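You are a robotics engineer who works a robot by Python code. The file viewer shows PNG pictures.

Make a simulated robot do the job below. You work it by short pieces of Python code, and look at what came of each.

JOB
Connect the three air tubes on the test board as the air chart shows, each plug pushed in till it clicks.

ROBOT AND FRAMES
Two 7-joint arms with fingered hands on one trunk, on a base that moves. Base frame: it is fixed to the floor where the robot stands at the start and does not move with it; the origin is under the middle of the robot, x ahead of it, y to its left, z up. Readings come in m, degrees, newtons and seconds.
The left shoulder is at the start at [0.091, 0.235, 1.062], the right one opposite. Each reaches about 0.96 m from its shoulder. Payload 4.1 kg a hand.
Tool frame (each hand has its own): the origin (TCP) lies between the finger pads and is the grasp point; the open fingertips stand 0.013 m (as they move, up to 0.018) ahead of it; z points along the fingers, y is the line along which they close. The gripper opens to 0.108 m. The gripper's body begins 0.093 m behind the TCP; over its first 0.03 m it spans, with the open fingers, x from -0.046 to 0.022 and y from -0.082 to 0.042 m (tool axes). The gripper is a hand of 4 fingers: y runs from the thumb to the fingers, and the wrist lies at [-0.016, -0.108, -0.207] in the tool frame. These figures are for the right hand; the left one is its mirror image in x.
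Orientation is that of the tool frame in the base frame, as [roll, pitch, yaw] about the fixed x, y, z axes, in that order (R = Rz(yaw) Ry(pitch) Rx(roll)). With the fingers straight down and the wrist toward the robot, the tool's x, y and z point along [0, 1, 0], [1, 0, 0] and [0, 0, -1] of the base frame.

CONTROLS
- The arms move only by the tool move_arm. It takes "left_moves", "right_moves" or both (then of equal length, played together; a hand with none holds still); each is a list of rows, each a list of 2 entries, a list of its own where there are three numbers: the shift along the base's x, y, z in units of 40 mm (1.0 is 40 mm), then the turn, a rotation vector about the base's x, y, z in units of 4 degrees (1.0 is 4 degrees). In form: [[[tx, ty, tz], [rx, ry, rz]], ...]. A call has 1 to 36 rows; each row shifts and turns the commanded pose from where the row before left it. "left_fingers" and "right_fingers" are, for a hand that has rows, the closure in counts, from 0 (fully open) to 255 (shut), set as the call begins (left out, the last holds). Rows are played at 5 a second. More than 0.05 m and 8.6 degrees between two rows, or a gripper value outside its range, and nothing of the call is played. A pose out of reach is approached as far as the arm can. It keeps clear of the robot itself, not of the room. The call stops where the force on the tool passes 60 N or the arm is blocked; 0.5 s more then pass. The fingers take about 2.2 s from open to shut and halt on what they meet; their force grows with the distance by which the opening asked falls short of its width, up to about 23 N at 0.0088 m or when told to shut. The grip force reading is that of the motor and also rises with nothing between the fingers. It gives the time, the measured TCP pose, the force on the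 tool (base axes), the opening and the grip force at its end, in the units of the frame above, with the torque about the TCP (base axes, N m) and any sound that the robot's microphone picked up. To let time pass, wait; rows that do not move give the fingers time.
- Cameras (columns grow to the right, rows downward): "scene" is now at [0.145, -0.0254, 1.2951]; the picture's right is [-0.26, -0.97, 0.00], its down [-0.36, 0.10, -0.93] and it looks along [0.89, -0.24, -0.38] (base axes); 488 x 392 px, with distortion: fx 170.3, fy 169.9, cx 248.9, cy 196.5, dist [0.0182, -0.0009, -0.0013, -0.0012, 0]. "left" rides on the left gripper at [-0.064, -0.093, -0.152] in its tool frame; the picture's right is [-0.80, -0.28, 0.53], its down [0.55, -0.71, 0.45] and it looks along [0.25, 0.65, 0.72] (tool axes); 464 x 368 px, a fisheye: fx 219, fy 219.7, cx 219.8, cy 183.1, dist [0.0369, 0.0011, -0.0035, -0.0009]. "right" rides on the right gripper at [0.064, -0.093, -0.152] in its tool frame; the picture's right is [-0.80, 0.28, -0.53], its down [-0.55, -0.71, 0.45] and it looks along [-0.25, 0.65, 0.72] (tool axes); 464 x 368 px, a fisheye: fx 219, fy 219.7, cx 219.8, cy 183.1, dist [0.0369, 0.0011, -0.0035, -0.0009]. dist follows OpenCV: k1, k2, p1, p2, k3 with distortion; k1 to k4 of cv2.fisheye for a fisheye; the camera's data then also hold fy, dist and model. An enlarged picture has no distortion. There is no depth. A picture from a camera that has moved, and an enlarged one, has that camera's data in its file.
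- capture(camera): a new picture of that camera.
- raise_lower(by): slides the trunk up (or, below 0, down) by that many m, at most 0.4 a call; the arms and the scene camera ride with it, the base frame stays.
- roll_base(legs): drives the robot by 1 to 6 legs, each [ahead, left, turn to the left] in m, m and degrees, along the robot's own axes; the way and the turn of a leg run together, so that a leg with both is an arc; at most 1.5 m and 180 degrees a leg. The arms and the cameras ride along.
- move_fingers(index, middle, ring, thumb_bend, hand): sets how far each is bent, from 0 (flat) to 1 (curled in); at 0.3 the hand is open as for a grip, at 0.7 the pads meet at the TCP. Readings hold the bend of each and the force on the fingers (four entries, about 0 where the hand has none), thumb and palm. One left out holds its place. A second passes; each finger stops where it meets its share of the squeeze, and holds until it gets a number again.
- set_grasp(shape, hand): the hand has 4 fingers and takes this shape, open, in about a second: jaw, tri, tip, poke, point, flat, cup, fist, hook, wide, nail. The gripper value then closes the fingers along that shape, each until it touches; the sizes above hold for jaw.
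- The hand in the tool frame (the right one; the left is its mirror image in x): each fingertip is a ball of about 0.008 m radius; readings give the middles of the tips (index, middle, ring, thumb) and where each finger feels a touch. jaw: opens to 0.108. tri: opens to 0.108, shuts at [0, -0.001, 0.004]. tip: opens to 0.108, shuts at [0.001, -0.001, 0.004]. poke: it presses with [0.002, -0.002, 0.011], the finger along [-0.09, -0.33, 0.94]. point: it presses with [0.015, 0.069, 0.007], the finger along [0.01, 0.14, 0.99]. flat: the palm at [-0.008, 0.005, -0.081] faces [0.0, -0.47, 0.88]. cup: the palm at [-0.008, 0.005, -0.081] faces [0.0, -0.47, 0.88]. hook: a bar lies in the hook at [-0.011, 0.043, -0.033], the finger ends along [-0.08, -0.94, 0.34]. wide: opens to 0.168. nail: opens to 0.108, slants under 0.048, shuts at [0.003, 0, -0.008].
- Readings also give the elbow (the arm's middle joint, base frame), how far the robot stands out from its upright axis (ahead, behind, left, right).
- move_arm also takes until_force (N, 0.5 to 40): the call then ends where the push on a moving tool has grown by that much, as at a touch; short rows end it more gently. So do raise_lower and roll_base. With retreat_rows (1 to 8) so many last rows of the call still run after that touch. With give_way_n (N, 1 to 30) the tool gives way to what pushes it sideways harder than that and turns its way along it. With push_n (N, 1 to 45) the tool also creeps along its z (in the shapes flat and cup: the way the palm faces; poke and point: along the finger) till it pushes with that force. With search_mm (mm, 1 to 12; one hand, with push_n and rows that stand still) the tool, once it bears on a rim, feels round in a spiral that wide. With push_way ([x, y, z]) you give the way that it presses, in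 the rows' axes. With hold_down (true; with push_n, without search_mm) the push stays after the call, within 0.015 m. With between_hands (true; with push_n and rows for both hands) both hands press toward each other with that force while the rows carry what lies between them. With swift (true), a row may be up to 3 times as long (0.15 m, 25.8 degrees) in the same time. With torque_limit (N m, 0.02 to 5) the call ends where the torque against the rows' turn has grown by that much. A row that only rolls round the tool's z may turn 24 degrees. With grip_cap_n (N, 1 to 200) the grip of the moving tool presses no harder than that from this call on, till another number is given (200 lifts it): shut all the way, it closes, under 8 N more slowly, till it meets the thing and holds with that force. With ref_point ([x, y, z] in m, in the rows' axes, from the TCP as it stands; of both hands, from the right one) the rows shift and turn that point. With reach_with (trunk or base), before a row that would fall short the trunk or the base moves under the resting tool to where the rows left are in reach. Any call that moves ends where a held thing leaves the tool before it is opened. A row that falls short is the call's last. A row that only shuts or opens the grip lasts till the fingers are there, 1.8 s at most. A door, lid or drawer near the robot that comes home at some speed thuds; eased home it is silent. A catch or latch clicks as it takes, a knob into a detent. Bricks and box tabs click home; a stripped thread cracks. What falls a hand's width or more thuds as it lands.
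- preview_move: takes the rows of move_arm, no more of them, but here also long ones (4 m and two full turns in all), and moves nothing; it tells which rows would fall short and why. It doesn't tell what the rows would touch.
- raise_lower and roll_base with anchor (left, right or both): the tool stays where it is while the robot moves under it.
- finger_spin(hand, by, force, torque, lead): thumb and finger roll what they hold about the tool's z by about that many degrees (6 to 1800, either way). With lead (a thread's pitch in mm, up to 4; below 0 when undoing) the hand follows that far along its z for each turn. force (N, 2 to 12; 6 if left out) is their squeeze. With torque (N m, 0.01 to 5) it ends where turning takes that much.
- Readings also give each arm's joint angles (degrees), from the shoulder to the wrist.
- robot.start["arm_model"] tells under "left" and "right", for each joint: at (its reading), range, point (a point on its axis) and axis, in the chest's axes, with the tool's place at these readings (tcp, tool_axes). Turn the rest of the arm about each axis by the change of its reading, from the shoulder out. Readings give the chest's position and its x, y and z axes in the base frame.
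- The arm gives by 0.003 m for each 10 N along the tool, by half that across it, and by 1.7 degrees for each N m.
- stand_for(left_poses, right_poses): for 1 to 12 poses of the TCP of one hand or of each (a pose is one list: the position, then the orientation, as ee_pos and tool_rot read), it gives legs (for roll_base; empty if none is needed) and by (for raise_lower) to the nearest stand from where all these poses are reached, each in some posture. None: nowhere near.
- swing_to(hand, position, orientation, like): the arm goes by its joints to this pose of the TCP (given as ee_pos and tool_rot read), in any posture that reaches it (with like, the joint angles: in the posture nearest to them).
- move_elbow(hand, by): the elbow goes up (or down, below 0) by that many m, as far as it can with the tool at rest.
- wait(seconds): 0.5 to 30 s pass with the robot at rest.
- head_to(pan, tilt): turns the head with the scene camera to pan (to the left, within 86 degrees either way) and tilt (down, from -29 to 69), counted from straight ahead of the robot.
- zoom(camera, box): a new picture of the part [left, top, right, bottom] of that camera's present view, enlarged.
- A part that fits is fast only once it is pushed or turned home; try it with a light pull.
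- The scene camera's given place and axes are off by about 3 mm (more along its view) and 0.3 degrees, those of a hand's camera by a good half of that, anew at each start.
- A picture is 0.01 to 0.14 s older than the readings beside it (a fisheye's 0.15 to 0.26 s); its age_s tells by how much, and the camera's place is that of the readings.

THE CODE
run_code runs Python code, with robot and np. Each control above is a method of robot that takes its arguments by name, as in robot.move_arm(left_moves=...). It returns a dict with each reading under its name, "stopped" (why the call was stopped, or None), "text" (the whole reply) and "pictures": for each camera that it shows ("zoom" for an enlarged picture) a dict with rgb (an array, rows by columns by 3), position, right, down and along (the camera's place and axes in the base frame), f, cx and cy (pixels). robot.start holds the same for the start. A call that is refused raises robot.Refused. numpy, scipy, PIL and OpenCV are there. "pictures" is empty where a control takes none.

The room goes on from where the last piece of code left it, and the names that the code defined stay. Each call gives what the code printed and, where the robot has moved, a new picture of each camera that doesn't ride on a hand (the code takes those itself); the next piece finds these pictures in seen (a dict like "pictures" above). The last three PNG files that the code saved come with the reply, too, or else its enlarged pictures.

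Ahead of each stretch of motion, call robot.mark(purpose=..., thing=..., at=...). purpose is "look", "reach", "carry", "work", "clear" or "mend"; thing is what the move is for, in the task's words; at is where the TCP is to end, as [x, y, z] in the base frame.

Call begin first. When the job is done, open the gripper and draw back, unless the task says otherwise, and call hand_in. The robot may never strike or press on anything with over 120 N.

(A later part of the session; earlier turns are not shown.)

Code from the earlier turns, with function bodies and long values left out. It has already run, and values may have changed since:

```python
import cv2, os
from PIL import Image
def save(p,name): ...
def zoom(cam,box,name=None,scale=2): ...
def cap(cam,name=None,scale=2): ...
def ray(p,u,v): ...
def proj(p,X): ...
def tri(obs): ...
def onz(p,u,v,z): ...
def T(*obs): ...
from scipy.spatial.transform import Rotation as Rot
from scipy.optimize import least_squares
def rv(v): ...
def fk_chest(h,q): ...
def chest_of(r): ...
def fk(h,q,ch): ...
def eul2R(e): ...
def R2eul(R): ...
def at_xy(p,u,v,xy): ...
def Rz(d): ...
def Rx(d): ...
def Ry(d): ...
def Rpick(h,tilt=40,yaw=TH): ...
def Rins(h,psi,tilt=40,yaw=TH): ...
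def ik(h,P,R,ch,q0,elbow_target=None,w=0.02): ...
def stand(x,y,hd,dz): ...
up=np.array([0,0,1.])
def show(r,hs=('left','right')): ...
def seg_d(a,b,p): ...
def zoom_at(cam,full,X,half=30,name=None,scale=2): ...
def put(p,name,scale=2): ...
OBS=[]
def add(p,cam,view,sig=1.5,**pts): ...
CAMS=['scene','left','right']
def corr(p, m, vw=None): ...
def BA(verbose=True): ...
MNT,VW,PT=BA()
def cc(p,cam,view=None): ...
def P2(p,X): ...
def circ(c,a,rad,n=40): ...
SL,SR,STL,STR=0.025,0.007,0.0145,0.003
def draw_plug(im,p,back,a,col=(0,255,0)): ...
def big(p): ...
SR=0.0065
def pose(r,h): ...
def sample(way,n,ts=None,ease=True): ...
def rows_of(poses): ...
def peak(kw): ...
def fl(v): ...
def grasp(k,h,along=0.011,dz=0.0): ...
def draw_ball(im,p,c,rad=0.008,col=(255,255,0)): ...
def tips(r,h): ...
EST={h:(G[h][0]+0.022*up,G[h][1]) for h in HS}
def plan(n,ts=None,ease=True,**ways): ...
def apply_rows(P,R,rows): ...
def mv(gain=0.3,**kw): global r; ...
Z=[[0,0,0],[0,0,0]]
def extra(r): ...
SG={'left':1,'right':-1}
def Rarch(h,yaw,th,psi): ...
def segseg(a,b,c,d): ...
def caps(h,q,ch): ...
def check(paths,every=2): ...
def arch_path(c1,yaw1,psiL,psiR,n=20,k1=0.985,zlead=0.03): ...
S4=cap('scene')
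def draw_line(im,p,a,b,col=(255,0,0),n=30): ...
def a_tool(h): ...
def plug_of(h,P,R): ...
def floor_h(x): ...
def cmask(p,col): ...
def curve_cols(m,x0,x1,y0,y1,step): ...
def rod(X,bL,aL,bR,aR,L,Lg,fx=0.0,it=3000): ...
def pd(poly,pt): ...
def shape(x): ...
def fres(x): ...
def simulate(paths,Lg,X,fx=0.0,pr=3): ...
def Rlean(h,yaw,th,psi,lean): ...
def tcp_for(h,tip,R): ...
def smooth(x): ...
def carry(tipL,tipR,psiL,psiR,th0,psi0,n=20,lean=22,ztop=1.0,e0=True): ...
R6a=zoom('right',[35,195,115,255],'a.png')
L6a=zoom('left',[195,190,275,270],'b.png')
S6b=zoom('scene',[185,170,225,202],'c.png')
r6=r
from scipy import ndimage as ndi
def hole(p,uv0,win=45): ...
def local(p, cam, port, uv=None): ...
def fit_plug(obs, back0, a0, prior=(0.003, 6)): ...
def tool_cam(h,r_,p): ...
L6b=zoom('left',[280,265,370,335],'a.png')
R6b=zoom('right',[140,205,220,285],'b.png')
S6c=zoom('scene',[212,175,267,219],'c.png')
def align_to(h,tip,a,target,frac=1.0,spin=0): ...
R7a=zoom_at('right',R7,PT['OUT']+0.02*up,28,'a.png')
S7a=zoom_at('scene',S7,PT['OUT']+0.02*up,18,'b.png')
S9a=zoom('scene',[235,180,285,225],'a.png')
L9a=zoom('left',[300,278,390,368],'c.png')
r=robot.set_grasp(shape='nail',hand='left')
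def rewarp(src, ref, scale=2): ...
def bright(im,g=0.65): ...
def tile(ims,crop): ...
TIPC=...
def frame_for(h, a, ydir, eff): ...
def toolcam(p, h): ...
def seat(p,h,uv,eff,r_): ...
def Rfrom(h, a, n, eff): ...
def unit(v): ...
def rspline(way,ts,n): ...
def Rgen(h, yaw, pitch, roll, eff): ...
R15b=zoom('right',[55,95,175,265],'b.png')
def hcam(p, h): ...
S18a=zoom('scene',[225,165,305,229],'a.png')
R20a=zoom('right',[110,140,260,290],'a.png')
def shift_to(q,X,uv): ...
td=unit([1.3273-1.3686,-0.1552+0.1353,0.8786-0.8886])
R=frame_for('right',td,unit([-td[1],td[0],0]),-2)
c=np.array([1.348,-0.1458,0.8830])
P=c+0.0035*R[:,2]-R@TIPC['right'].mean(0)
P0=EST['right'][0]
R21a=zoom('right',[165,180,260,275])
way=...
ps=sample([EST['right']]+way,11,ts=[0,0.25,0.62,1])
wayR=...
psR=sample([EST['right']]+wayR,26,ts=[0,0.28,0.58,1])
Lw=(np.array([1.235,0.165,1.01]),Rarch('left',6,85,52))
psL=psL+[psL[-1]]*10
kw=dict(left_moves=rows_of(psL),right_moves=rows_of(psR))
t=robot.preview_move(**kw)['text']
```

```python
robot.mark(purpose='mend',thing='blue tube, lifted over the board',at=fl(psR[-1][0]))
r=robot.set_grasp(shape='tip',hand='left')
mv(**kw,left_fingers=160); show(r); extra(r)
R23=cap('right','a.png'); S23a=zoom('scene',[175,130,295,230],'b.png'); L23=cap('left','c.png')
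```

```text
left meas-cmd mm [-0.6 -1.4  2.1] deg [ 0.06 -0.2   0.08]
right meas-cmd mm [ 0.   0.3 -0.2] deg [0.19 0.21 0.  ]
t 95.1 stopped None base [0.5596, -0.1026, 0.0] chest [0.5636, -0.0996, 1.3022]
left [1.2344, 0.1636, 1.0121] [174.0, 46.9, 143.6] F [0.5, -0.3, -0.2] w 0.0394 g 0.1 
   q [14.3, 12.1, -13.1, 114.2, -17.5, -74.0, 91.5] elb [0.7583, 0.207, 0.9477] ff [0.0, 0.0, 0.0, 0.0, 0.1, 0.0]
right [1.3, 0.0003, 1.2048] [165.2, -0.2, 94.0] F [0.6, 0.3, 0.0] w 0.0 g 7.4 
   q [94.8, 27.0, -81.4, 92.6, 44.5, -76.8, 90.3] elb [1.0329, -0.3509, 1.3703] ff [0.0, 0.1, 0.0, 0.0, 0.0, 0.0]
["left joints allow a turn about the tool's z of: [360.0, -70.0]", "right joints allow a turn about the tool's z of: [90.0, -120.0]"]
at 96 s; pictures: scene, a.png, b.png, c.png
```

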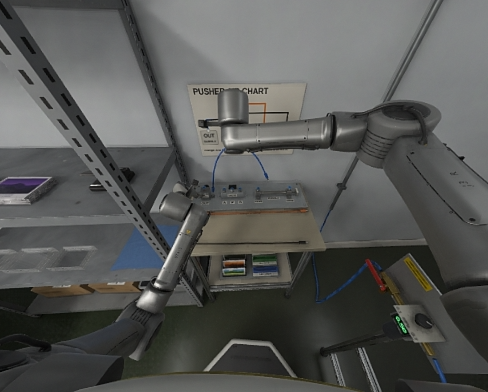

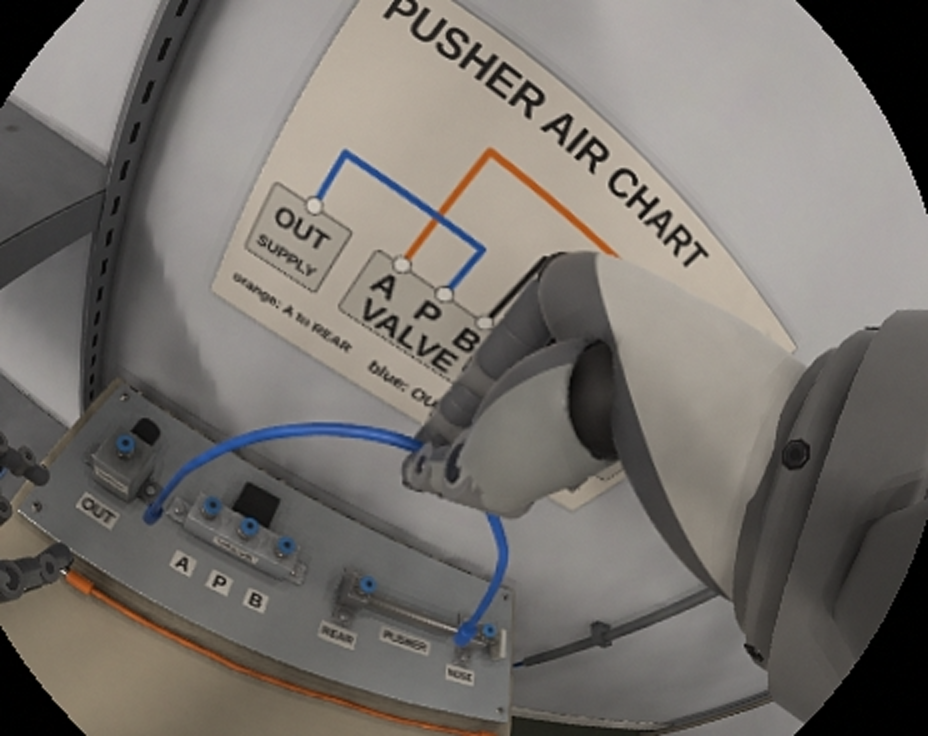

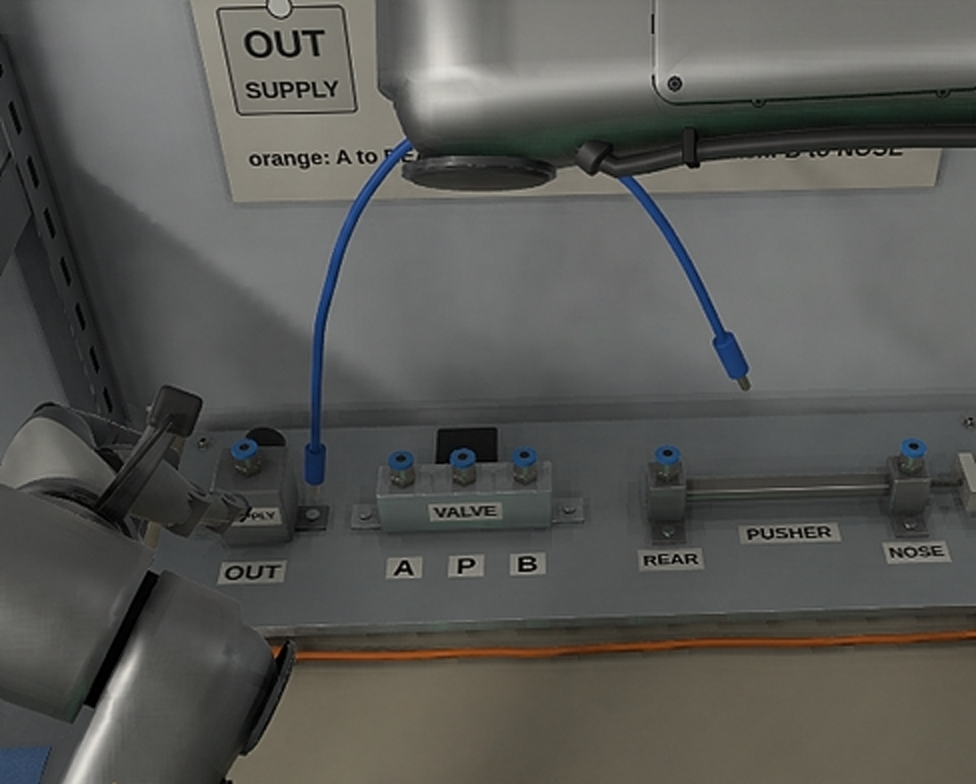

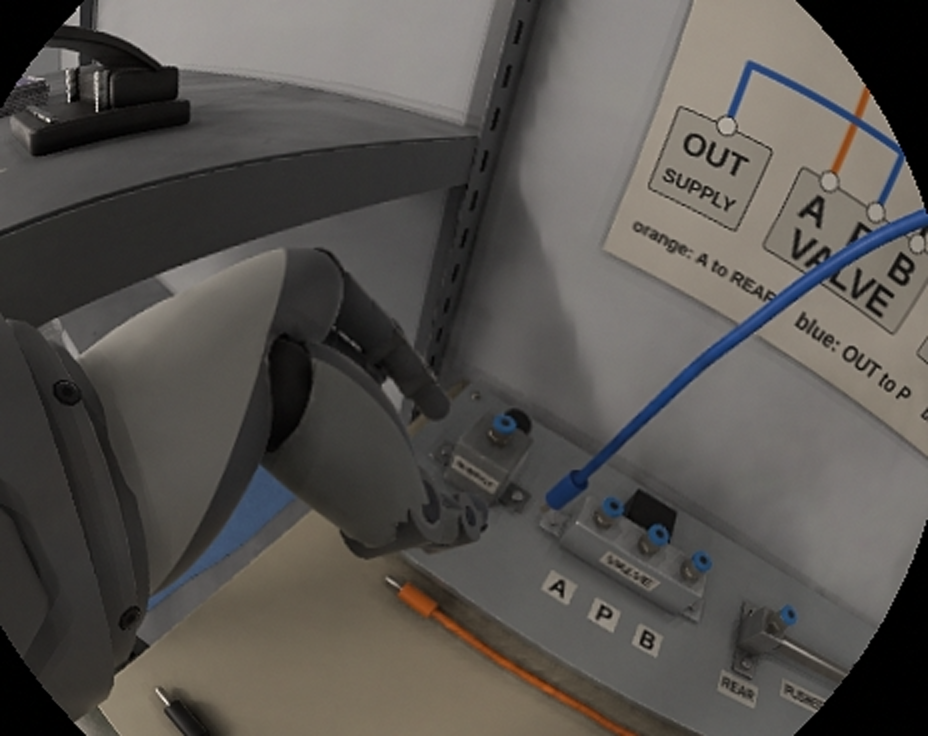

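```python
L24a=zoom('left',[238,195,322,279],'a.png'); R24a=zoom('right',[45,205,120,280],'b.png'); S24a=zoom('scene',[197,176,237,208],'c.png')
```

```text
at 96 s; pictures: a.png, b.png, c.png
```

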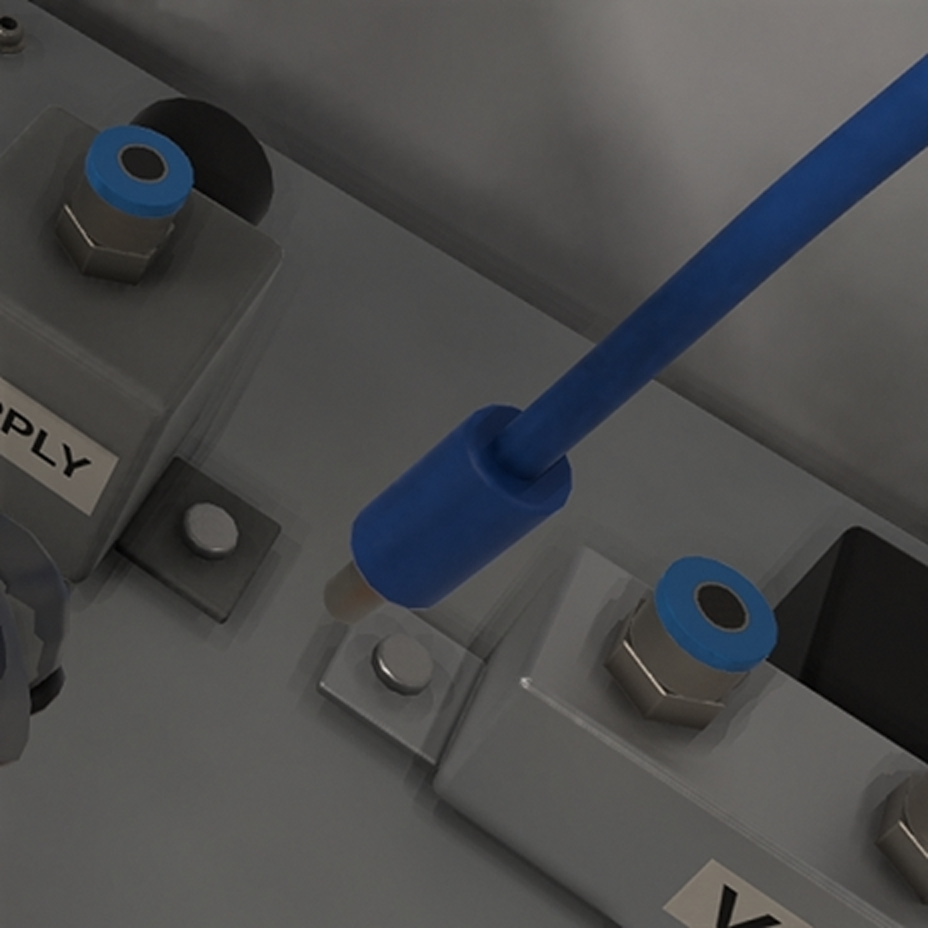

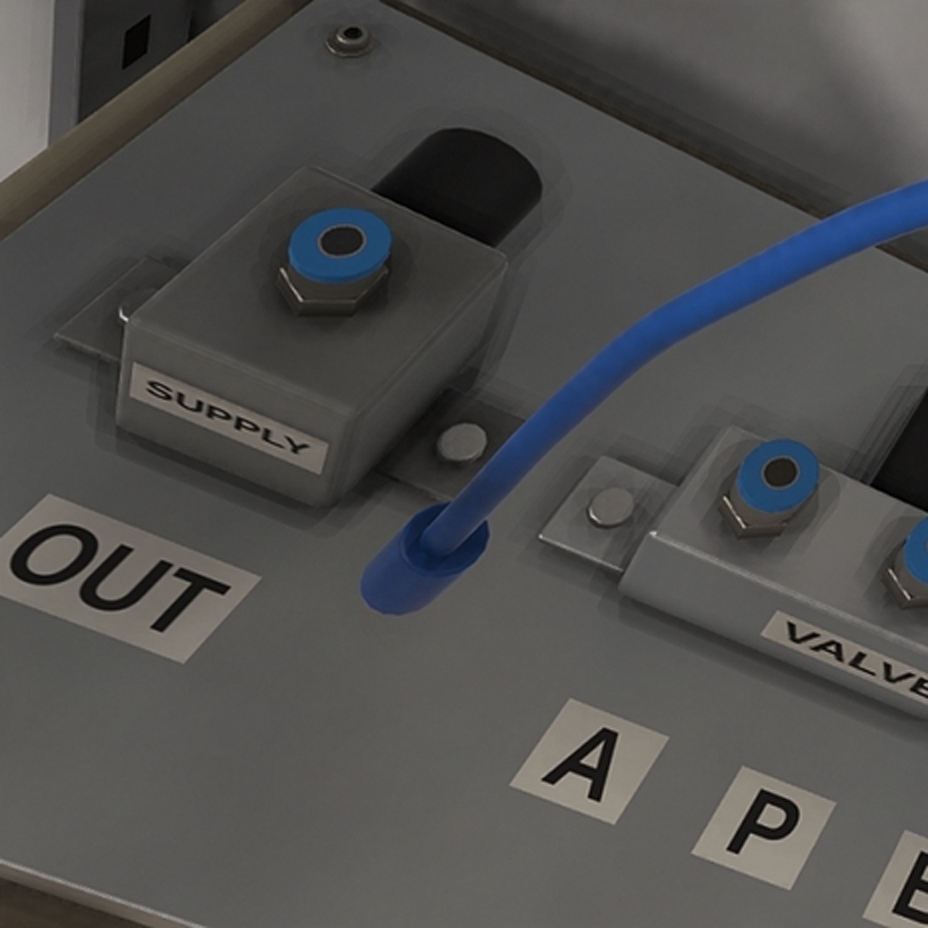

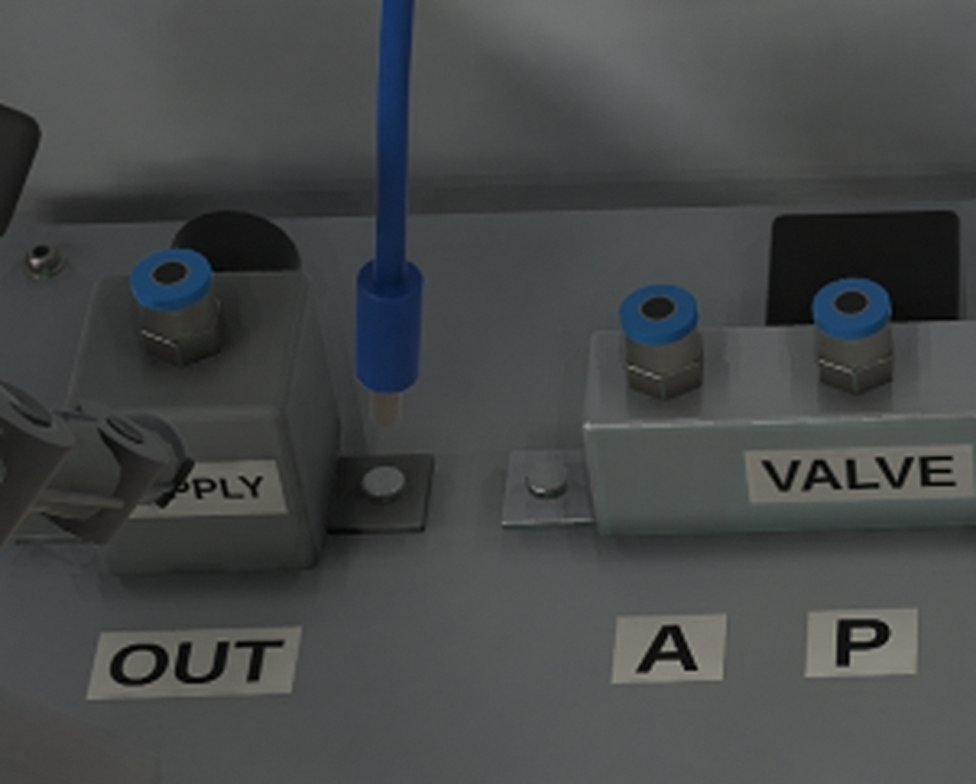

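```python
def locate(p,cam,ports=('OUT','A','P','B','REAR','NOSE'),extra_pts=(),verbose=True):
    q=cc(p,cam) if cam=='scene' else hcam(p,cam)
    H,W=big(p).shape[:2]; ob=list(extra_pts)
    for k in ports:
        uv=P2(q,PT[k])
        if 10<uv[0]<W-10 and 10<uv[1]<H-10:
            c=hole(p,uv,35)
            if c is not None: ob.append((k,c))
    sg=np.array([.0012]*3+[np.radians(.15)]*3)
    def f(x): 
        qq=corr(q,x*sg); return np.r_[np.ravel([(P2(qq,PT[k])-c)/1.0 for k,c in ob]),x]
    s=least_squares(f,np.zeros(6))
    if verbose: print(cam,[k for k,_ in ob],'res',s.fun[:-6].round(1),'corr',s.x.round(1))
    return corr(q,s.x*sg)
def colness(p,col):
    im=big(p).astype(np.float32); R_,G_,B_=im[...,0],im[...,1],im[...,2]; S=R_+G_+B_+15
    if col=='b': return np.clip(((B_-G_)/S-0.03)/0.16,0,1)
    if col=='o': return np.clip(((R_-G_)/S-0.05)/0.16,0,1)
    return np.clip(1-S/200,0,1)
def sil_points(q,b,a):
    # points on the sleeve's outline: (s along, angle) pairs with the outward way in the picture
    c=b+0.0125*a; v=unit(c-q['position']); e1=unit(np.cross(a,v)); e2=np.cross(a,e1); out=[]
    for s in np.linspace(0.003,0.022,7):
        for sg in (1,-1): out.append((s,sg*SR*e1,sg*e1))
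    far=1 if e2@v>0 else -1; av=a@v
    for s,sgn in ((0.0,-1),(SL,1)):
        side=far*(1 if sgn*av<0 else -1)
        for t in np.radians([-55,-35,-15,0,15,35,55]):
            if s==0 and abs(t)<0.7: continue
            w=np.cos(t)*side*e2+np.sin(t)*e1; out.append((s-sgn*0.0004,(SR-0.0003)*w,sgn*a*np.cos(t)+np.sin(t)*e1))
    return out
def fit_sil(views,b,a,col,pts=(),prior=(0.004,10),rng=10,iters=4,skip=None):
    Cs=[cv2.GaussianBlur(colness(p,col),(0,0),1) for p,q in views]; b0,a0=b.copy(),a.copy()
    for it in range(iters):
        ms=[]
        for k,((p,q),C) in enumerate(zip(views,Cs)):
            for s,w,nn in sil_points(q,b,a):
                X=b+s*a+w; uv=P2(q,X); n=unit(P2(q,X+1e-4*nn)-uv); ts=np.arange(-rng,rng+.1,0.5)
                if skip and skip(k,uv): continue
                pr=ndi.map_coordinates(C,[uv[1]+ts*n[1],uv[0]+ts*n[0]],order=1,mode='nearest'); g=pr[:-4]-pr[4:]
                i=g.argmax()
                if g[i]>0.15: ms.append((q,s,w,n,uv+ts[i+2]*n))
        e1=unit(np.cross(a0,[0.3,0.8,0.1])); e2=np.cross(a0,e1)
        def up_(x): return b0+x[:3],unit(a0+x[3]*e1+x[4]*e2)
        def f(x):
            bb,aa=up_(x)
            return np.r_[[(P2(q,bb+s*aa+w)-m)@n/2 for q,s,w,n,m in ms],np.ravel([(P2(q,bb+s*aa)-[u,v])/sg for q,s,u,v,sg in pts]),x[:3]/prior[0],x[3:]/np.radians(prior[1])]
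        s_=least_squares(f,np.zeros(5),x_scale=1e-3,loss='soft_l1'); b,a=up_(s_.x)
    print('edges',len(ms),'rms px',round(2*np.sqrt((s_.fun[:len(ms)]**2).mean()),1),'pts',s_.fun[len(ms):-5].round(1))
    return b,a
def overlay(views,b,a,name='a.png',half=200,marks=()):
    out=[]
    for p,q in views:
        im=bright(big(p)); draw_plug(im,q,b,a)
        for X in marks: cv2.drawMarker(im,tuple(np.int32(P2(q,X))),(255,0,0),cv2.MARKER_CROSS,14,1)
        c=np.int32(P2(q,b+0.022*a)); im=cv2.copyMakeBorder(im,half,half,half,half,cv2.BORDER_CONSTANT)
        c=np.clip(c,0,[im.shape[1]-2*half,im.shape[0]-2*half]); out.append(im[c[1]:c[1]+2*half,c[0]:c[0]+2*half])
    Image.fromarray(np.hstack(out)).save(name)
V=[(L24a,locate(L24a,'left')),(R24a,locate(R24a,'right')),(S24a,locate(S24a,'scene'))]
X,e=T((V[0][1],519,458),(V[1][1],443,546),(V[2][1],390,276)); print(X,e)
b,a=fit_plug([(V[0][1],0,519,458,3),(V[0][1],0.04,338,610,4),(V[1][1],0,443,546,3),(V[1][1],0.025,398,580,4),(V[2][1],0,390,276,3),(V[2][1],0.04,386,426,3)],X,-up,prior=(0.01,20)); print(b,a)
b,a=fit_sil(V,b,a,'b'); print(b,a); overlay(V,b,a)
```

```text
left ['OUT', 'A'] res [-0.1  1.   0.3 -0.9] corr [ 1.1  0.9  0.6 -0.7  0.3 -1.5]
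right ['OUT', 'A'] res [-0.3  1.3  0.2 -1.4] corr [-0.5 -0.1  0.4  1.1 -0.6 -1.2]
scene ['OUT', 'A', 'P'] res [ 0.2  0.5  0.1 -1.7 -0.3  1.2] corr [-0.1  0.   0.2  0.  -0.   0. ]
[1.2942 0.1115 0.9858] [0.6 0.7 0.1]
res [ 0.2  1.1 -0.8  0.9 -0.7 -1.8  0.1  0.5 -0.  -0.1  0.  -1.8  0.1  0.  -0.1 -0.1 -0.5]
[1.2948 0.1118 0.9852] [ 0.0139  0.1695 -0.9854]
edges 69 rms px 2.3 pts []
[1.297  0.1121 0.9836] [-0.0174  0.1725 -0.9849]
at 96 s; pictures: a.png
```

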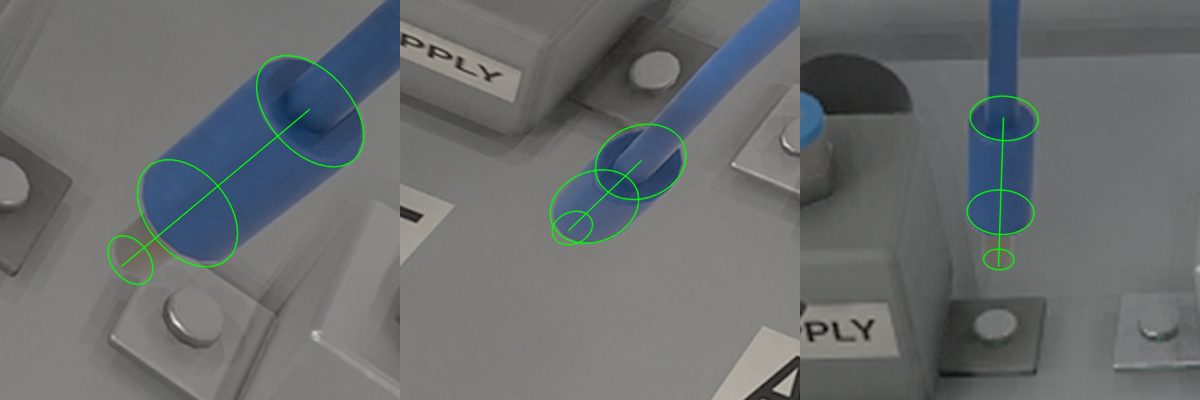

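```python
L24b=zoom('left',[285,235,375,305]); L24c=zoom('left',[360,275,430,345]); R24b=zoom('right',[90,235,200,310]); R24c=zoom('right',[170,270,270,340]); S24b=zoom('scene',[225,176,275,216]); S24c=zoom('scene',[255,176,305,216])
PORTS=('OUT','A','P','B','REAR','NOSE')
OBS0=list(OBS)
def add_holes(p,cam,view,sig=0.8):
    q=cc(p,cam); H,W=big(p).shape[:2]; got=[]
    for k in PORTS:
        uv=P2(q,PT[k])
        if (PT[k]-q['position'])@q['along']>0 and 15<uv[0]<W-15 and 15<uv[1]<H-15:
            c=hole(p,uv,28)
            if c is not None: OBS.append((k,p,c[0],c[1],cam,view,sig)); got.append(k)
    return got
OBS[:]=[o for o in OBS0 if not (o[0]=='Bbl' and o[5]=='l0') and o[0][0] not in 'kbo' or o[0].startswith('brd')]
for p,cam,view in [(R6a,'right','r6'),(R6b,'right','r6'),(S6b,'scene','s6'),(S6c,'scene','s6'),(L6b,'left','l6'),(R7a,'right','r7'),(S7a,'scene','s7'),(S9a,'scene','s7'),(L9a,'left','l7'),(R15b,'right','r15'),(S18a,'scene','s18'),(R20a,'right','r20'),
                   (L24a,'left','l24'),(L24b,'left','l24'),(L24c,'left','l24'),(R24a,'right','r24'),(R24b,'right','r24'),(R24c,'right','r24'),(S24a,'scene','s24'),(S24b,'scene','s24'),(S24c,'scene','s24')]:
    print(view,add_holes(p,cam,view),end='; ')
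add(R20a,'right','r20',Rbl=(345,785),Rfr=(575,668)) if False else None
def BA():
    names=sorted({o[0] for o in OBS}); views=sorted({o[5] for o in OBS}); nv=len(views)
    X0=np.array([PT[n] for n in names]); ix={n:i for i,n in enumerate(names)}
    sm=np.array([[.003,.003,.004]+[np.radians(.3)]*3,[.0018]*3+[np.radians(.18)]*3,[.0018]*3+[np.radians(.18)]*3])
    sv=np.array([.0009]*3+[np.radians(.12)]*3)
    def unpack(x): return x[:18].reshape(3,6),x[18:18+6*nv].reshape(nv,6),x[18+6*nv:21+6*nv],x[21+6*nv:].reshape(-1,3)
    def f(x,full=False):
        M,V_,B,X=unpack(x); res=[]; cache={}
        for n,p,u,v,c,vw,s in OBS:
            k=id(p)
            if k not in cache: cache[k]=corr(p,M[CAMS.index(c)],V_[views.index(vw)])
            Xp=X[ix[n]]
            if vw in('s0','l0','r0'): Xp=rv([0,0,B[2]])@Xp+[B[0],B[1],0]
            res.append((proj(cache[k],Xp)*2+.5-[u,v])/s)
        if full: return np.array(res)
        A_,P_,B_,Re,No=[X[ix[k]] for k in ('A','P','B','REAR','NOSE')]
        return np.concatenate([np.ravel(res),np.ravel(M/sm),np.ravel(V_/sv),B/[.002,.002,.002],(A_+B_-2*P_)/1e-4,[(A_[2]-B_[2])/2e-4,(Re[2]-No[2])/3e-4]])
    x0=np.concatenate([np.ravel([MNT[c] for c in CAMS]),np.zeros(3+6*nv),X0.ravel()])
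    s=least_squares(f,x0,loss='soft_l1',x_scale=1e-3,max_nfev=12)
    M,V_,B,X=unpack(s.x); res=f(s.x,True)
    print('\nrms',np.sqrt((res**2).mean())); print(np.c_[M[:,:3]*1000,np.degrees(M[:,3:])].round(2))
    for o,e in zip(OBS,res):
        if np.abs(e).max()>2.5: print('  out',o[0],o[5],e)
    return dict(zip(CAMS,M)),dict(zip(views,V_)),dict(zip(names,X))
M2,VW2,PT2=BA()
for k in PORTS+('brdFL','brdFR','Rfr','tabFL'): print(k,PT2[k],((PT2[k]-PT[k])*1000).round(1))
```

```text
r6 ['OUT']; r6 ['A', 'P']; s6 ['OUT', 'A']; s6 ['A', 'P', 'REAR']; l6 ['A', 'P', 'B']; r7 ['OUT']; s7 ['OUT']; s7 ['B', 'REAR']; l7 ['P', 'B']; r15 ['B', 'REAR', 'NOSE']; s18 ['P', 'B', 'REAR', 'NOSE']; r20 ['REAR']; l24 ['OUT', 'A']; l24 ['A', 'P', 'B']; l24 ['B', 'REAR']; r24 ['OUT', 'A']; r24 ['A', 'P', 'B', 'REAR']; r24 ['REAR', 'NOSE']; s24 ['OUT', 'A', 'P']; s24 ['P', 'B', 'REAR']; s24 ['REAR', 'NOSE']; 
rms 0.5224406873163465
[[-0.96 -1.39 -1.2  -0.06 -0.19 -0.06]
 [-0.56  1.74 -0.1   0.01  0.16 -0.14]
 [-0.67  0.19 -0.7  -0.02 -0.09  0.21]]
OUT [1.3564 0.1814 0.9286] [ 0.3  0.5 -0.4]
A [1.3667 0.0787 0.9145] [-1.4 -0.   0.4]
P [1.3708 0.0369 0.9145] [-0.3  0.   0.3]
B [ 1.375  -0.005   0.9146] [-0.1 -0.2  0.4]
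REAR [ 1.3844 -0.1024  0.9128] [ 0.8 -0.1 -0.1]
NOSE [ 1.4013 -0.2714  0.9127] [0.4 0.1 0. ]
brdFL [1.251  0.2404 0.8584] [-0.1  0.   0.1]
brdFR [ 1.311  -0.3654  0.8584] [0. 0. 0.]
Rfr [ 1.3273 -0.1303  0.8595] [-0.  0.  0.]
tabFL [1.0205 0.2315 0.8496] [ 0.1 -0.1  0. ]
at 96 s; pictures: 203_zoom.png, 204_zoom.png, 205_zoom.png
```

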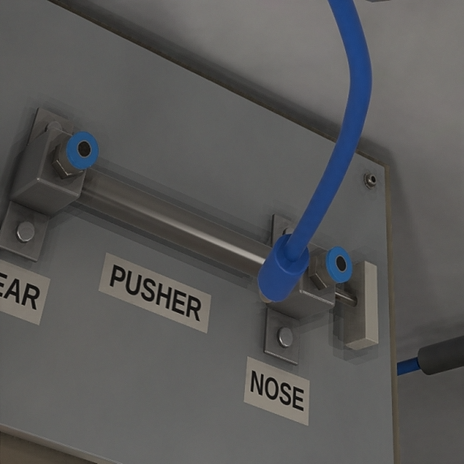

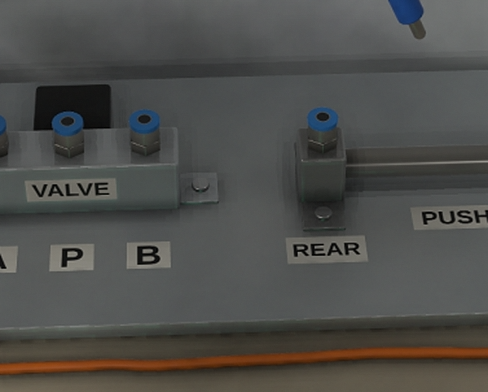

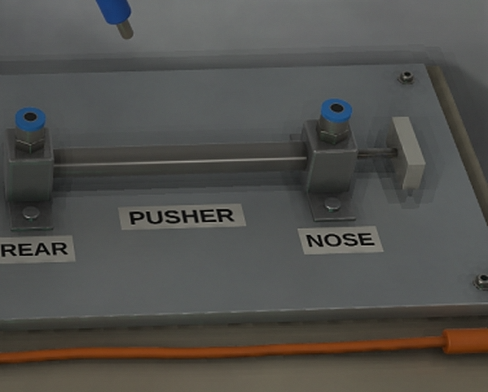

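```python
MNT=M2; VW.update(VW2); PT.update(PT2)
V=[(L24a,cc(L24a,'left','l24')),(R24a,cc(R24a,'right','r24')),(S24a,cc(S24a,'scene','s24'))]
b,a=fit_sil(V,b,a,'b',pts=[(V[0][1],0,519,458,4),(V[0][1],0.04,338,610,4),(V[2][1],0.04,386,426,3)]); print(b,a)
def tool_from_cam(q,h):
    t=toolcam(q,h); Ct=np.array([t['right'],t['down'],t['along']]).T; C=np.array([q['right'],q['down'],q['along']]).T
    R=C@Ct.T; return q['position']-R@t['position'],R
Pc,Rc=tool_from_cam(V[0][1],'left'); print('left tool by camera',Pc,'tracked',EST['left'][0],'read',r['left_ee_pos'],np.degrees(Rot.from_matrix(Rc@EST['left'][1].T).as_rotvec()))
EST['left']=((Pc+EST['left'][0])/2,EST['left'][1])
EFF=38
def ydir_for(h,psi): return Rz(6+SG[h]*psi)@np.array([1.,0,0])
R=frame_for('left',a,ydir_for('left',54),EFF); MID={'left':np.array([-0.0005,-0.0008,0.004]),'right':np.array([0.0007,-0.0015,0.004])}
c=b+0.012*a; P=c-R@MID['left']; GL=(P,R); n=R@np.array([-np.sin(np.radians(EFF)),0,np.cos(np.radians(EFF))]); print(P,R2eul(R),n)
ps=sample([EST['left'],(P-0.03*n+0.003*up,R),GL],10,ts=[0,0.6,1]); check({'left':ps},5)
robot.mark(purpose='mend',thing='blue tube, hanging left plug',at=fl(P))
mv(left_moves=rows_of(ps),left_fingers=178); show(r,['left']); print(r['left_fingertips'])
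L25=cap('left'); L25a=zoom('left',[190,180,290,280]); R25a=zoom('right',[45,205,120,280]); S25a=zoom('scene',[197,176,237,208])
V=[(L25a,hcam(L25a,'left')),(R25a,locate(R25a,'right')),(S25a,locate(S25a,'scene'))]
overlay(V,b,a,half=260,marks=tips(r,'left'))
```

```text
edges 69 rms px 2.1 pts [-0.4 -0.2 -1.7  0.3  0.1 -0.8]
[1.2963 0.112  0.9836] [-0.0107  0.1763 -0.9843]
left tool by camera [1.2349 0.1631 1.0119] tracked [1.2348 0.1646 1.0106] read [1.2344, 0.1636, 1.0121] [-0.0821  0.0149  0.0454]
[1.2936 0.1162 0.9743] [167.8912  45.6426 140.4384] [ 0.8618 -0.4976 -0.0985]
5 arms 0.137 cam-fing | L 0.094 wrist-post | R 0.228 cam-post [ 16.   9. -17. 103. -27. -67.  96.] [ 95.  27. -81.  93.  44. -77.  90.]
10 arms 0.111 cam-fing | L 0.119 wrist-shelf | R 0.228 cam-post [ 20.   7. -17.  96. -29. -65.  99.] [ 95.  27. -81.  93.  44. -77.  90.]
left meas-cmd mm [-0.8 -1.4  1. ] deg [ 0.14  0.07 -0.17]
right meas-cmd mm [ 0.   0.1 -0.2] deg [0.13 0.15 0.  ]
t 98.3 stopped None base [0.5596, -0.1026, 0.0] chest [0.5647, -0.1005, 1.3038]
left [1.2928, 0.1148, 0.9753] [167.8, 45.5, 140.2] F [-0.2, -0.2, 0.5] w 0.0311 g 0.0 
   q [20.7, 13.2, -22.9, 97.4, -26.4, -67.4, 105.2] elb [0.7963, 0.2032, 0.9607] ff [0.0, 0.1, 0.1, 0.0, 0.1, 0.0]
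[[0.0004, 0.0227, 0.0056], [0.01, -0.0035, -0.0511], [0.0268, -0.0074, -0.0592], [0.0025, -0.0252, 0.0033]]
right ['OUT', 'A'] res [ 0.3  0.  -0.4 -0. ] corr [-0.2  0.1  0.4 -0.2  0.1  0.2]
scene ['A', 'P'] res [-0.  0.  0. -0.] corr [-0. -0. -0.  0. -0. -0.]
at 98 s; pictures: scene, a.png
```

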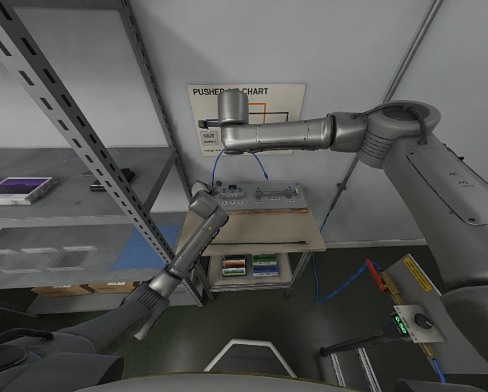

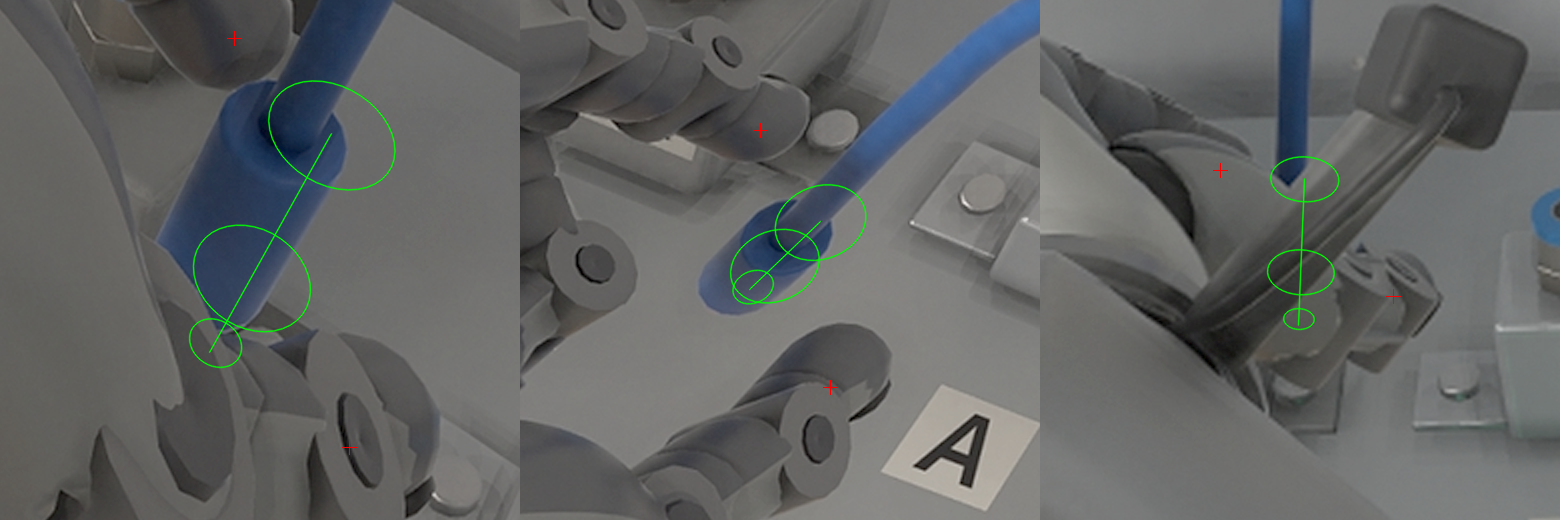

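```python
def blob(p,col,uv,rad=70):
    C=colness(p,col)>0.5; C=ndi.binary_opening(C,iterations=24); lab,n=ndi.label(C); best=None
    for i in range(1,n+1):
        ys,xs=np.nonzero(lab==i); c=np.array([xs.mean(),ys.mean()])
        if best is None or np.linalg.norm(c-uv)<np.linalg.norm(best-uv): best=c
    return best
print('96',blob(R24a,'b',[420,560])); print('98',blob(R25a,'b',[420,560]))
for i in range(6):
    r=robot.wait(seconds=0.5); p=zoom('right',[45,205,120,280]); print(r['t'],blob(p,'b',[420,560]))
put(p,'a.png',1)
```

```text
96 [416.5573 562.0232]
98 [400.9486 566.589 ]
98.8 [405.2205 561.5987]
99.3 [404.1379 561.7051]
99.8 [403.6559 561.7134]
100.4 [404.1778 561.3012]
100.9 [405.0307 560.8307]
101.4 [405.6382 561.5352]
at 101 s; pictures: scene, a.png
```

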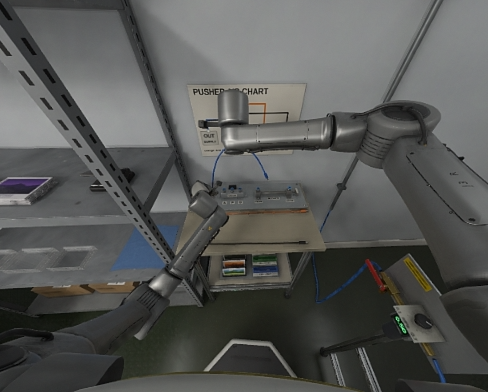

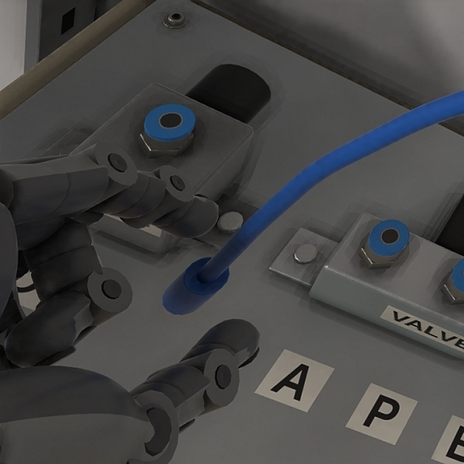

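```python
L26a=zoom('left',[190,180,290,280]); R26a=zoom('right',[45,205,120,280]); S26a=zoom('scene',[197,176,237,208])
L26b=zoom('left',[290,250,400,360])
qL=locate(L26b,'left'); qLa=dict(L26a); qLa.update({k:qL[k] for k in ('position','right','down','along')})
V=[(L26a,qLa),(R26a,locate(R26a,'right'))]
b1,a1=fit_sil(V[1:],b+np.array([-0.004,0.003,0]),a,'b',prior=(0.003,3),rng=22)
b1,a1=fit_sil(V,b1,a1,'b',prior=(0.003,4),rng=14,skip=lambda k,uv:k==0 and uv[1]>P2(qLa,b1+0.02*a1)[1]-10); print(b1,a1)
Pc,Rc=tool_from_cam(qL,'left'); print(Pc,EST['left'][0])
f=np.array(r['left_fingertips'])
overlay(V+[(S26a,locate(S26a,'scene'))],b1,a1,half=260,marks=[Pc+Rc@f[0],Pc+Rc@f[3]])
ct=Rc.T@(b1+0.012*a1-Pc); at=Rc.T@a1; print('centre in tool',ct,'axis',at,np.degrees(np.arctan2(at[2],at[0])))
```

```text
left ['P', 'B', 'REAR'] res [ 0.2 -0.2  0.  -0.1 -0.2  0.3] corr [ 0.3  0.3 -0.3 -0.1  0.4  0.5]
right ['OUT', 'A'] res [ 0.3 -0.  -0.3  0. ] corr [-0.1  0.1  0.3 -0.2  0.1  0.2]
edges 21 rms px 3.8 pts []
edges 34 rms px 3.3 pts []
[1.2936 0.1148 0.9828] [-0.0722  0.168  -0.9832]
[1.2933 0.1149 0.9745] [1.2934 0.1158 0.9746]
scene ['A', 'P'] res [ 0.  0. -0. -0.] corr [-0.  -0.   0.   0.  -0.1 -0. ]
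centre in tool [0.0037 0.0008 0.0015] axis [ 0.8161 -0.0391  0.5765] 35.23853256493553
at 101 s; pictures: a.png
```

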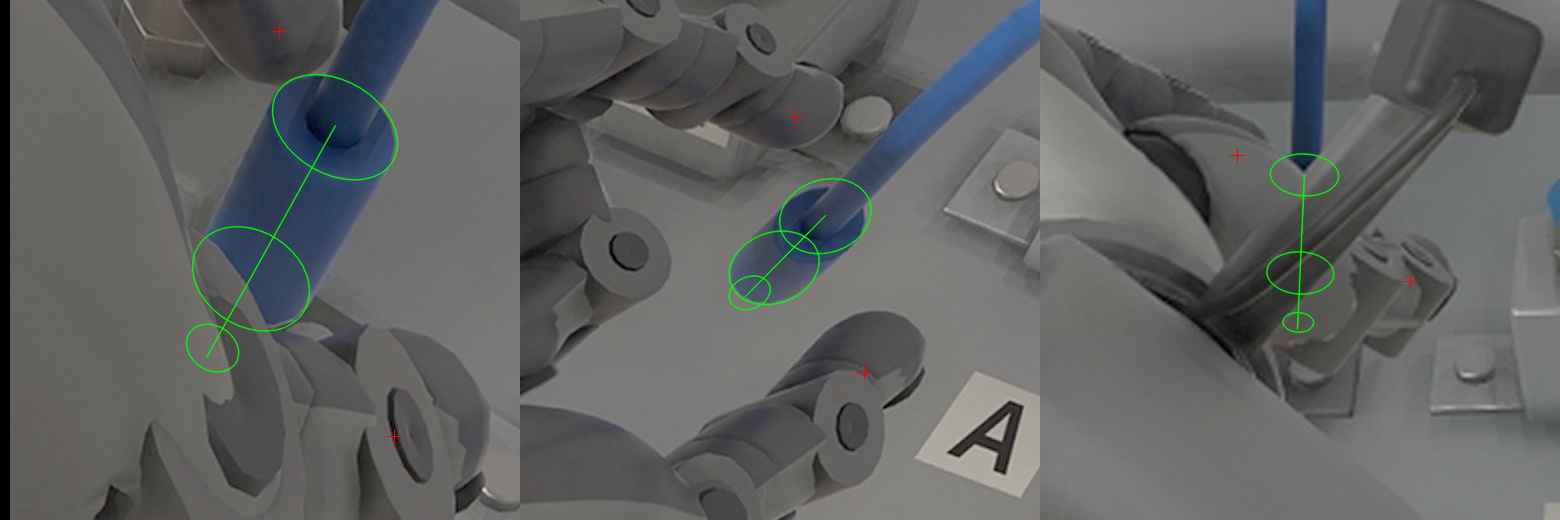

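```python
P,R=EST['left']; nt=np.array([-0.58,0,0.816]); d=R@(ct-MID['left']-0.0004*nt); print(d)
robot.mark(purpose='mend',thing='blue tube, hanging left plug',at=fl(P+d))
mv(**plan(2,left=[(P+d,R)]),left_fingers=205)
mv(left_moves=[Z]*2,left_fingers=255,grip_cap_n=10); show(r,['left']); print(r.get('left_touch'),r['left_fingertips'])
def touch_off(r_,h,eff):
    f=np.array(r_[h+'_fingertips']); t=r_.get(h+'_touch'); s=SG[h]; n=np.array([-s*np.sin(np.radians(eff)),0,np.cos(np.radians(eff))])
    if not t or t[0] is None or t[3] is None: return None
    return [round(float((np.array(t[i])-f[i])@n*1000),1) for i in (0,3)]
print(touch_off(r,'left',35))
L27a=zoom('left',[190,180,285,275]); R27a=zoom('right',[45,205,120,280]); r27=r
Image.fromarray(np.hstack([bright(big(L27a))[200:700,200:700],bright(big(R27a))[300:800,150:650]])).save('a.png')
```

```text
[-0.0035  0.0041 -0.0009]
left meas-cmd mm [-0.2  0.6 -0.1] deg [ 0.1   0.05 -0.12]
right meas-cmd mm [ 0.1  0.4 -0.2] deg [0.09 0.1  0.  ]
left meas-cmd mm [-1.1 -0.5  1.2] deg [ 0.07  0.03 -0.08]
right meas-cmd mm [ 0.1 -0.  -0.1] deg [0.06 0.07 0.  ]
t 104.1 stopped None base [0.5596, -0.1026, 0.0] chest [0.5647, -0.1004, 1.3035]
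left [1.2887, 0.1196, 0.9748] [167.8, 45.5, 140.2] F [-0.1, 0.3, -0.6] w 0.0064 g 10.2 
   q [20.1, 14.2, -23.3, 98.3, -25.9, -67.7, 105.6] elb [0.7935, 0.21, 0.9629] ff [9.5, 0.0, 0.0, 0.0, 9.5, 0.0]
[[-0.0017, 0.0069, 0.0054], None, None, [-0.0017, -0.0063, 0.0039]] [[-0.0013, 0.0121, 0.0051], [0.0089, -0.0043, -0.0585], [0.0273, -0.0067, -0.0661], [-0.0001, -0.0116, 0.0027]]
[0.5, 1.9]
at 104 s; pictures: scene, a.png
```

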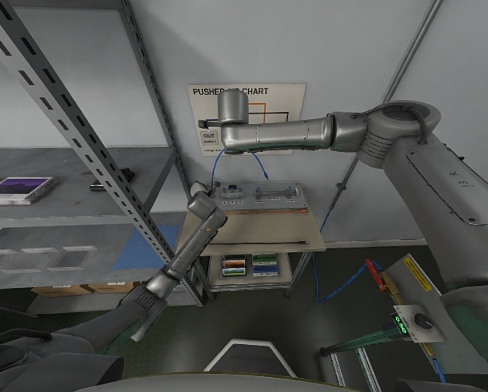

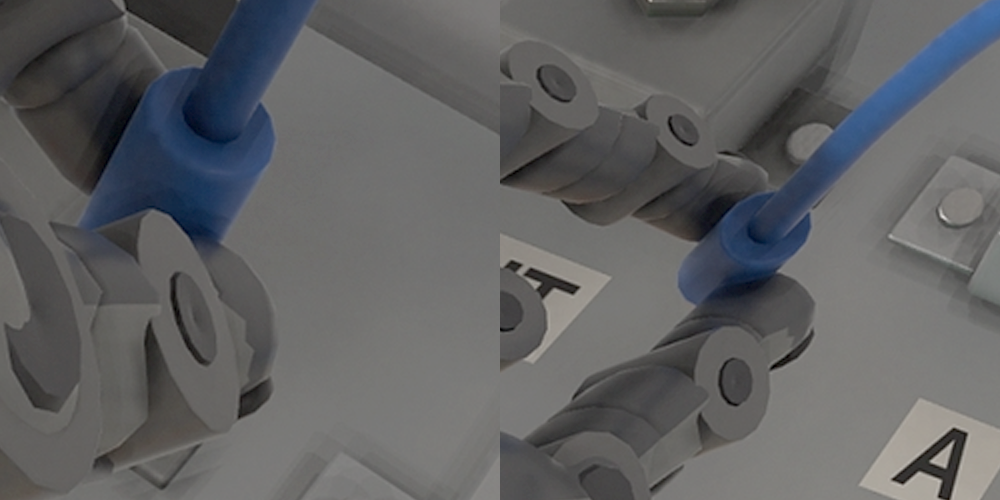

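```python
seat(L6a,'left',(468,333),34,r6); X=seat(L27a,'left',(416,320),35,r)
qR=locate(R27a,'right'); qL=hcam(L27a,'left')
P,R=EST['left']
b,a=fit_plug([(qL,0,416,320,4),(qR,0,416,530,3)],P+R@X,a1,prior=(0.004,3)); print(b,R.T@(b-P))
V=[(L27a,qL),(R27a,qR)]
b,a=fit_sil(V,b,a,'b',prior=(0.002,4),rng=8,skip=lambda k,uv:(k==0 and (uv[1]>430 or (uv[0]<345))) or (k==1 and ((uv[1]>580 and uv[0]>350) or (uv[1]<545 and uv[0]<375))))
at=R.T@a; print(b,a,'tool',R.T@(b-P),at,np.degrees(np.arctan2(at[2],at[0])))
f=np.array(r['left_fingertips']); overlay(V,b,a,half=260,marks=[P+R@f[0],P+R@f[3]])
```

```text
left back in tool [-0.0107  0.0003  0.0043] along 8.4 out 5.6
left back in tool [-0.0133  0.0009 -0.0043] along 15.0 out 0.5
right ['OUT', 'A'] res [ 0.2  0.1 -0.2 -0. ] corr [ 0.   0.1  0.4 -0.1  0.3  0.1]
res [-0.5 -0.1  0.6  0.1 -0.2 -0.   0.2  0.   0. ]
[1.2934 0.1157 0.9872] [-0.0134  0.0004 -0.0052]
edges 19 rms px 1.3 pts []
[1.2937 0.1164 0.9867] [-0.0128  0.1725 -0.9849] tool [-0.013   0.001  -0.0049] [ 0.7872 -0.0056  0.6167] 38.07351407851973
at 104 s; pictures: a.png
```

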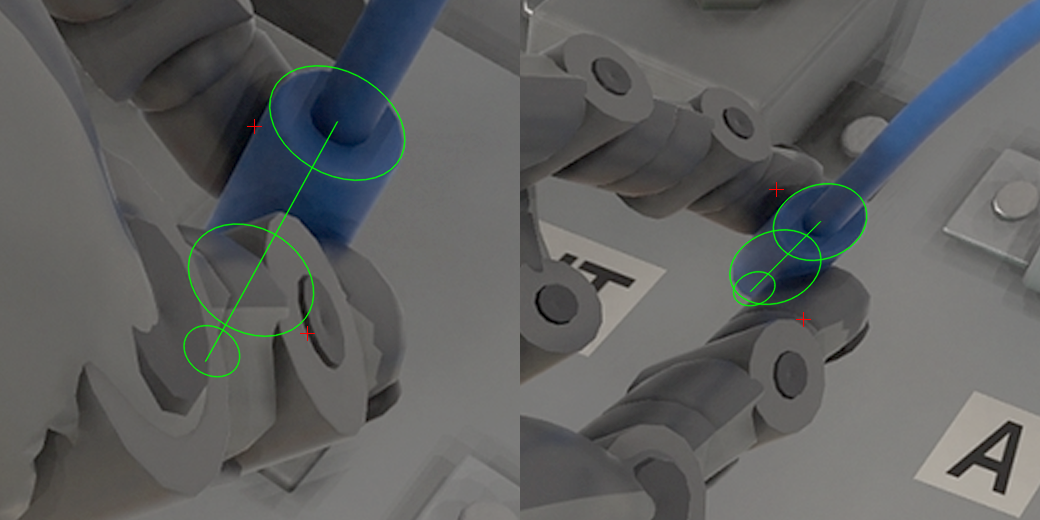

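```python
INH={}
def set_inh(h,b,a): P,R=EST[h]; INH[h]=(R.T@(b-P),R.T@a)
def plug_now(h): P,R=EST[h]; return P+R@INH[h][0],R@INH[h][1]
set_inh('left',b,a); tip=b+0.04*a
tg=align_to('left',tip,a,PT['OUT']+0.005*up)
P0,R0=EST['left']; midp=(P0+0.7*(tg[0]-P0)*[1,1,0]+[0,0,-0.002],rv(0.75*Rot.from_matrix(tg[1]@R0.T).as_rotvec())@R0)
psL=sample([EST['left'],midp,tg],10,ts=[0,0.58,1]); psR=sample([EST['right'],(np.array([1.345,0.06,1.19]),Rgen('right',4,0,15,0))],10)
check({'left':psL,'right':psR},10); kw=dict(left_moves=rows_of(psL),right_moves=rows_of(psR)); t=robot.preview_move(**kw)['text']; print(t.split('\n')[0]); assert t.startswith('every')
robot.mark(purpose='carry',thing='blue plug to OUT',at=fl(tg[0]))
mv(**kw); show(r); print(r.get('left_touch'),touch_off(r,'left',38)); extra(r)
L28a=zoom('left',[190,180,285,275]); L28b=zoom('left',[270,285,360,368]); R28a=zoom_at('right',hcam(R23,'right'),PT['OUT']+0.015*up,32); S28a=zoom_at('scene',S4,PT['OUT']+np.array([0,-0.02,0.015]),20)
b,a=plug_now('left')
qL=locate(L28b,'left'); qLa=dict(L28a); qLa.update({k:qL[k] for k in ('position','right','down','along')}); print(tool_from_cam(qL,'left')[0],EST['left'][0])
V=[(L28a,qLa),(R28a,locate(R28a,'right')),(S28a,locate(S28a,'scene'))]
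overlay(V,b,a,half=260,marks=[PT['OUT']])
```

```text
10 arms 0.112 cam-fing | L 0.037 wrist-shelf | R 0.213 cam-post [ 25.  18. -16.  86. -13. -55. 108.] [ 96.  15. -83.  71.  46. -69.  85.]
every row is in reach
left meas-cmd mm [-0.5  0.3 -0.3] deg [-0.41 -0.07  0.03]
right meas-cmd mm [-0.9 -0.3 -0.1] deg [0.2  0.01 0.1 ]
t 106.6 stopped None base [0.5596, -0.1026, 0.0] chest [0.5637, -0.0989, 1.304]
left [1.3518, 0.183, 0.9601] [180.0, 52.2, 149.5] F [0.7, -0.1, -0.1] w 0.0063 g 10.3 
   q [24.7, 18.1, -16.0, 86.6, -13.0, -55.1, 107.7] elb [0.8231, 0.2352, 0.9871] ff [9.3, 0.0, 0.0, 0.1, 9.5, 0.0]
right [1.3441, 0.0597, 1.1899] [165.0, -0.2, 94.1] F [0.0, -0.6, -0.1] w 0.0 g 8.3 
   q [96.3, 15.3, -83.1, 72.9, 45.5, -70.1, 85.6] elb [1.0288, -0.2759, 1.3591] ff [0.0, 0.0, 0.1, 0.0, 0.0, 0.0]
[[-0.0014, 0.0072, 0.0045], None, None, [-0.0003, -0.0061, 0.0038]] [-0.4, 1.0]
["left joints allow a turn about the tool's z of: [360.0, -150.0]", "right joints allow a turn about the tool's z of: [50.0, -90.0]"]
left ['A', 'P', 'B'] res [ 0.2  0.2 -0.2 -0.2  0.1 -0. ] corr [ 0.6 -0.2  0.3  0.2  0.1 -0.3]
[1.3531 0.1826 0.9606] [1.3522 0.1828 0.9603]
right [] res [] corr [0. 0. 0. 0. 0. 0.]
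scene ['A'] res [0. 0.] corr [ 0.   0.   0.  -0.1  0.  -0. ]
at 107 s; pictures: scene, a.png
```

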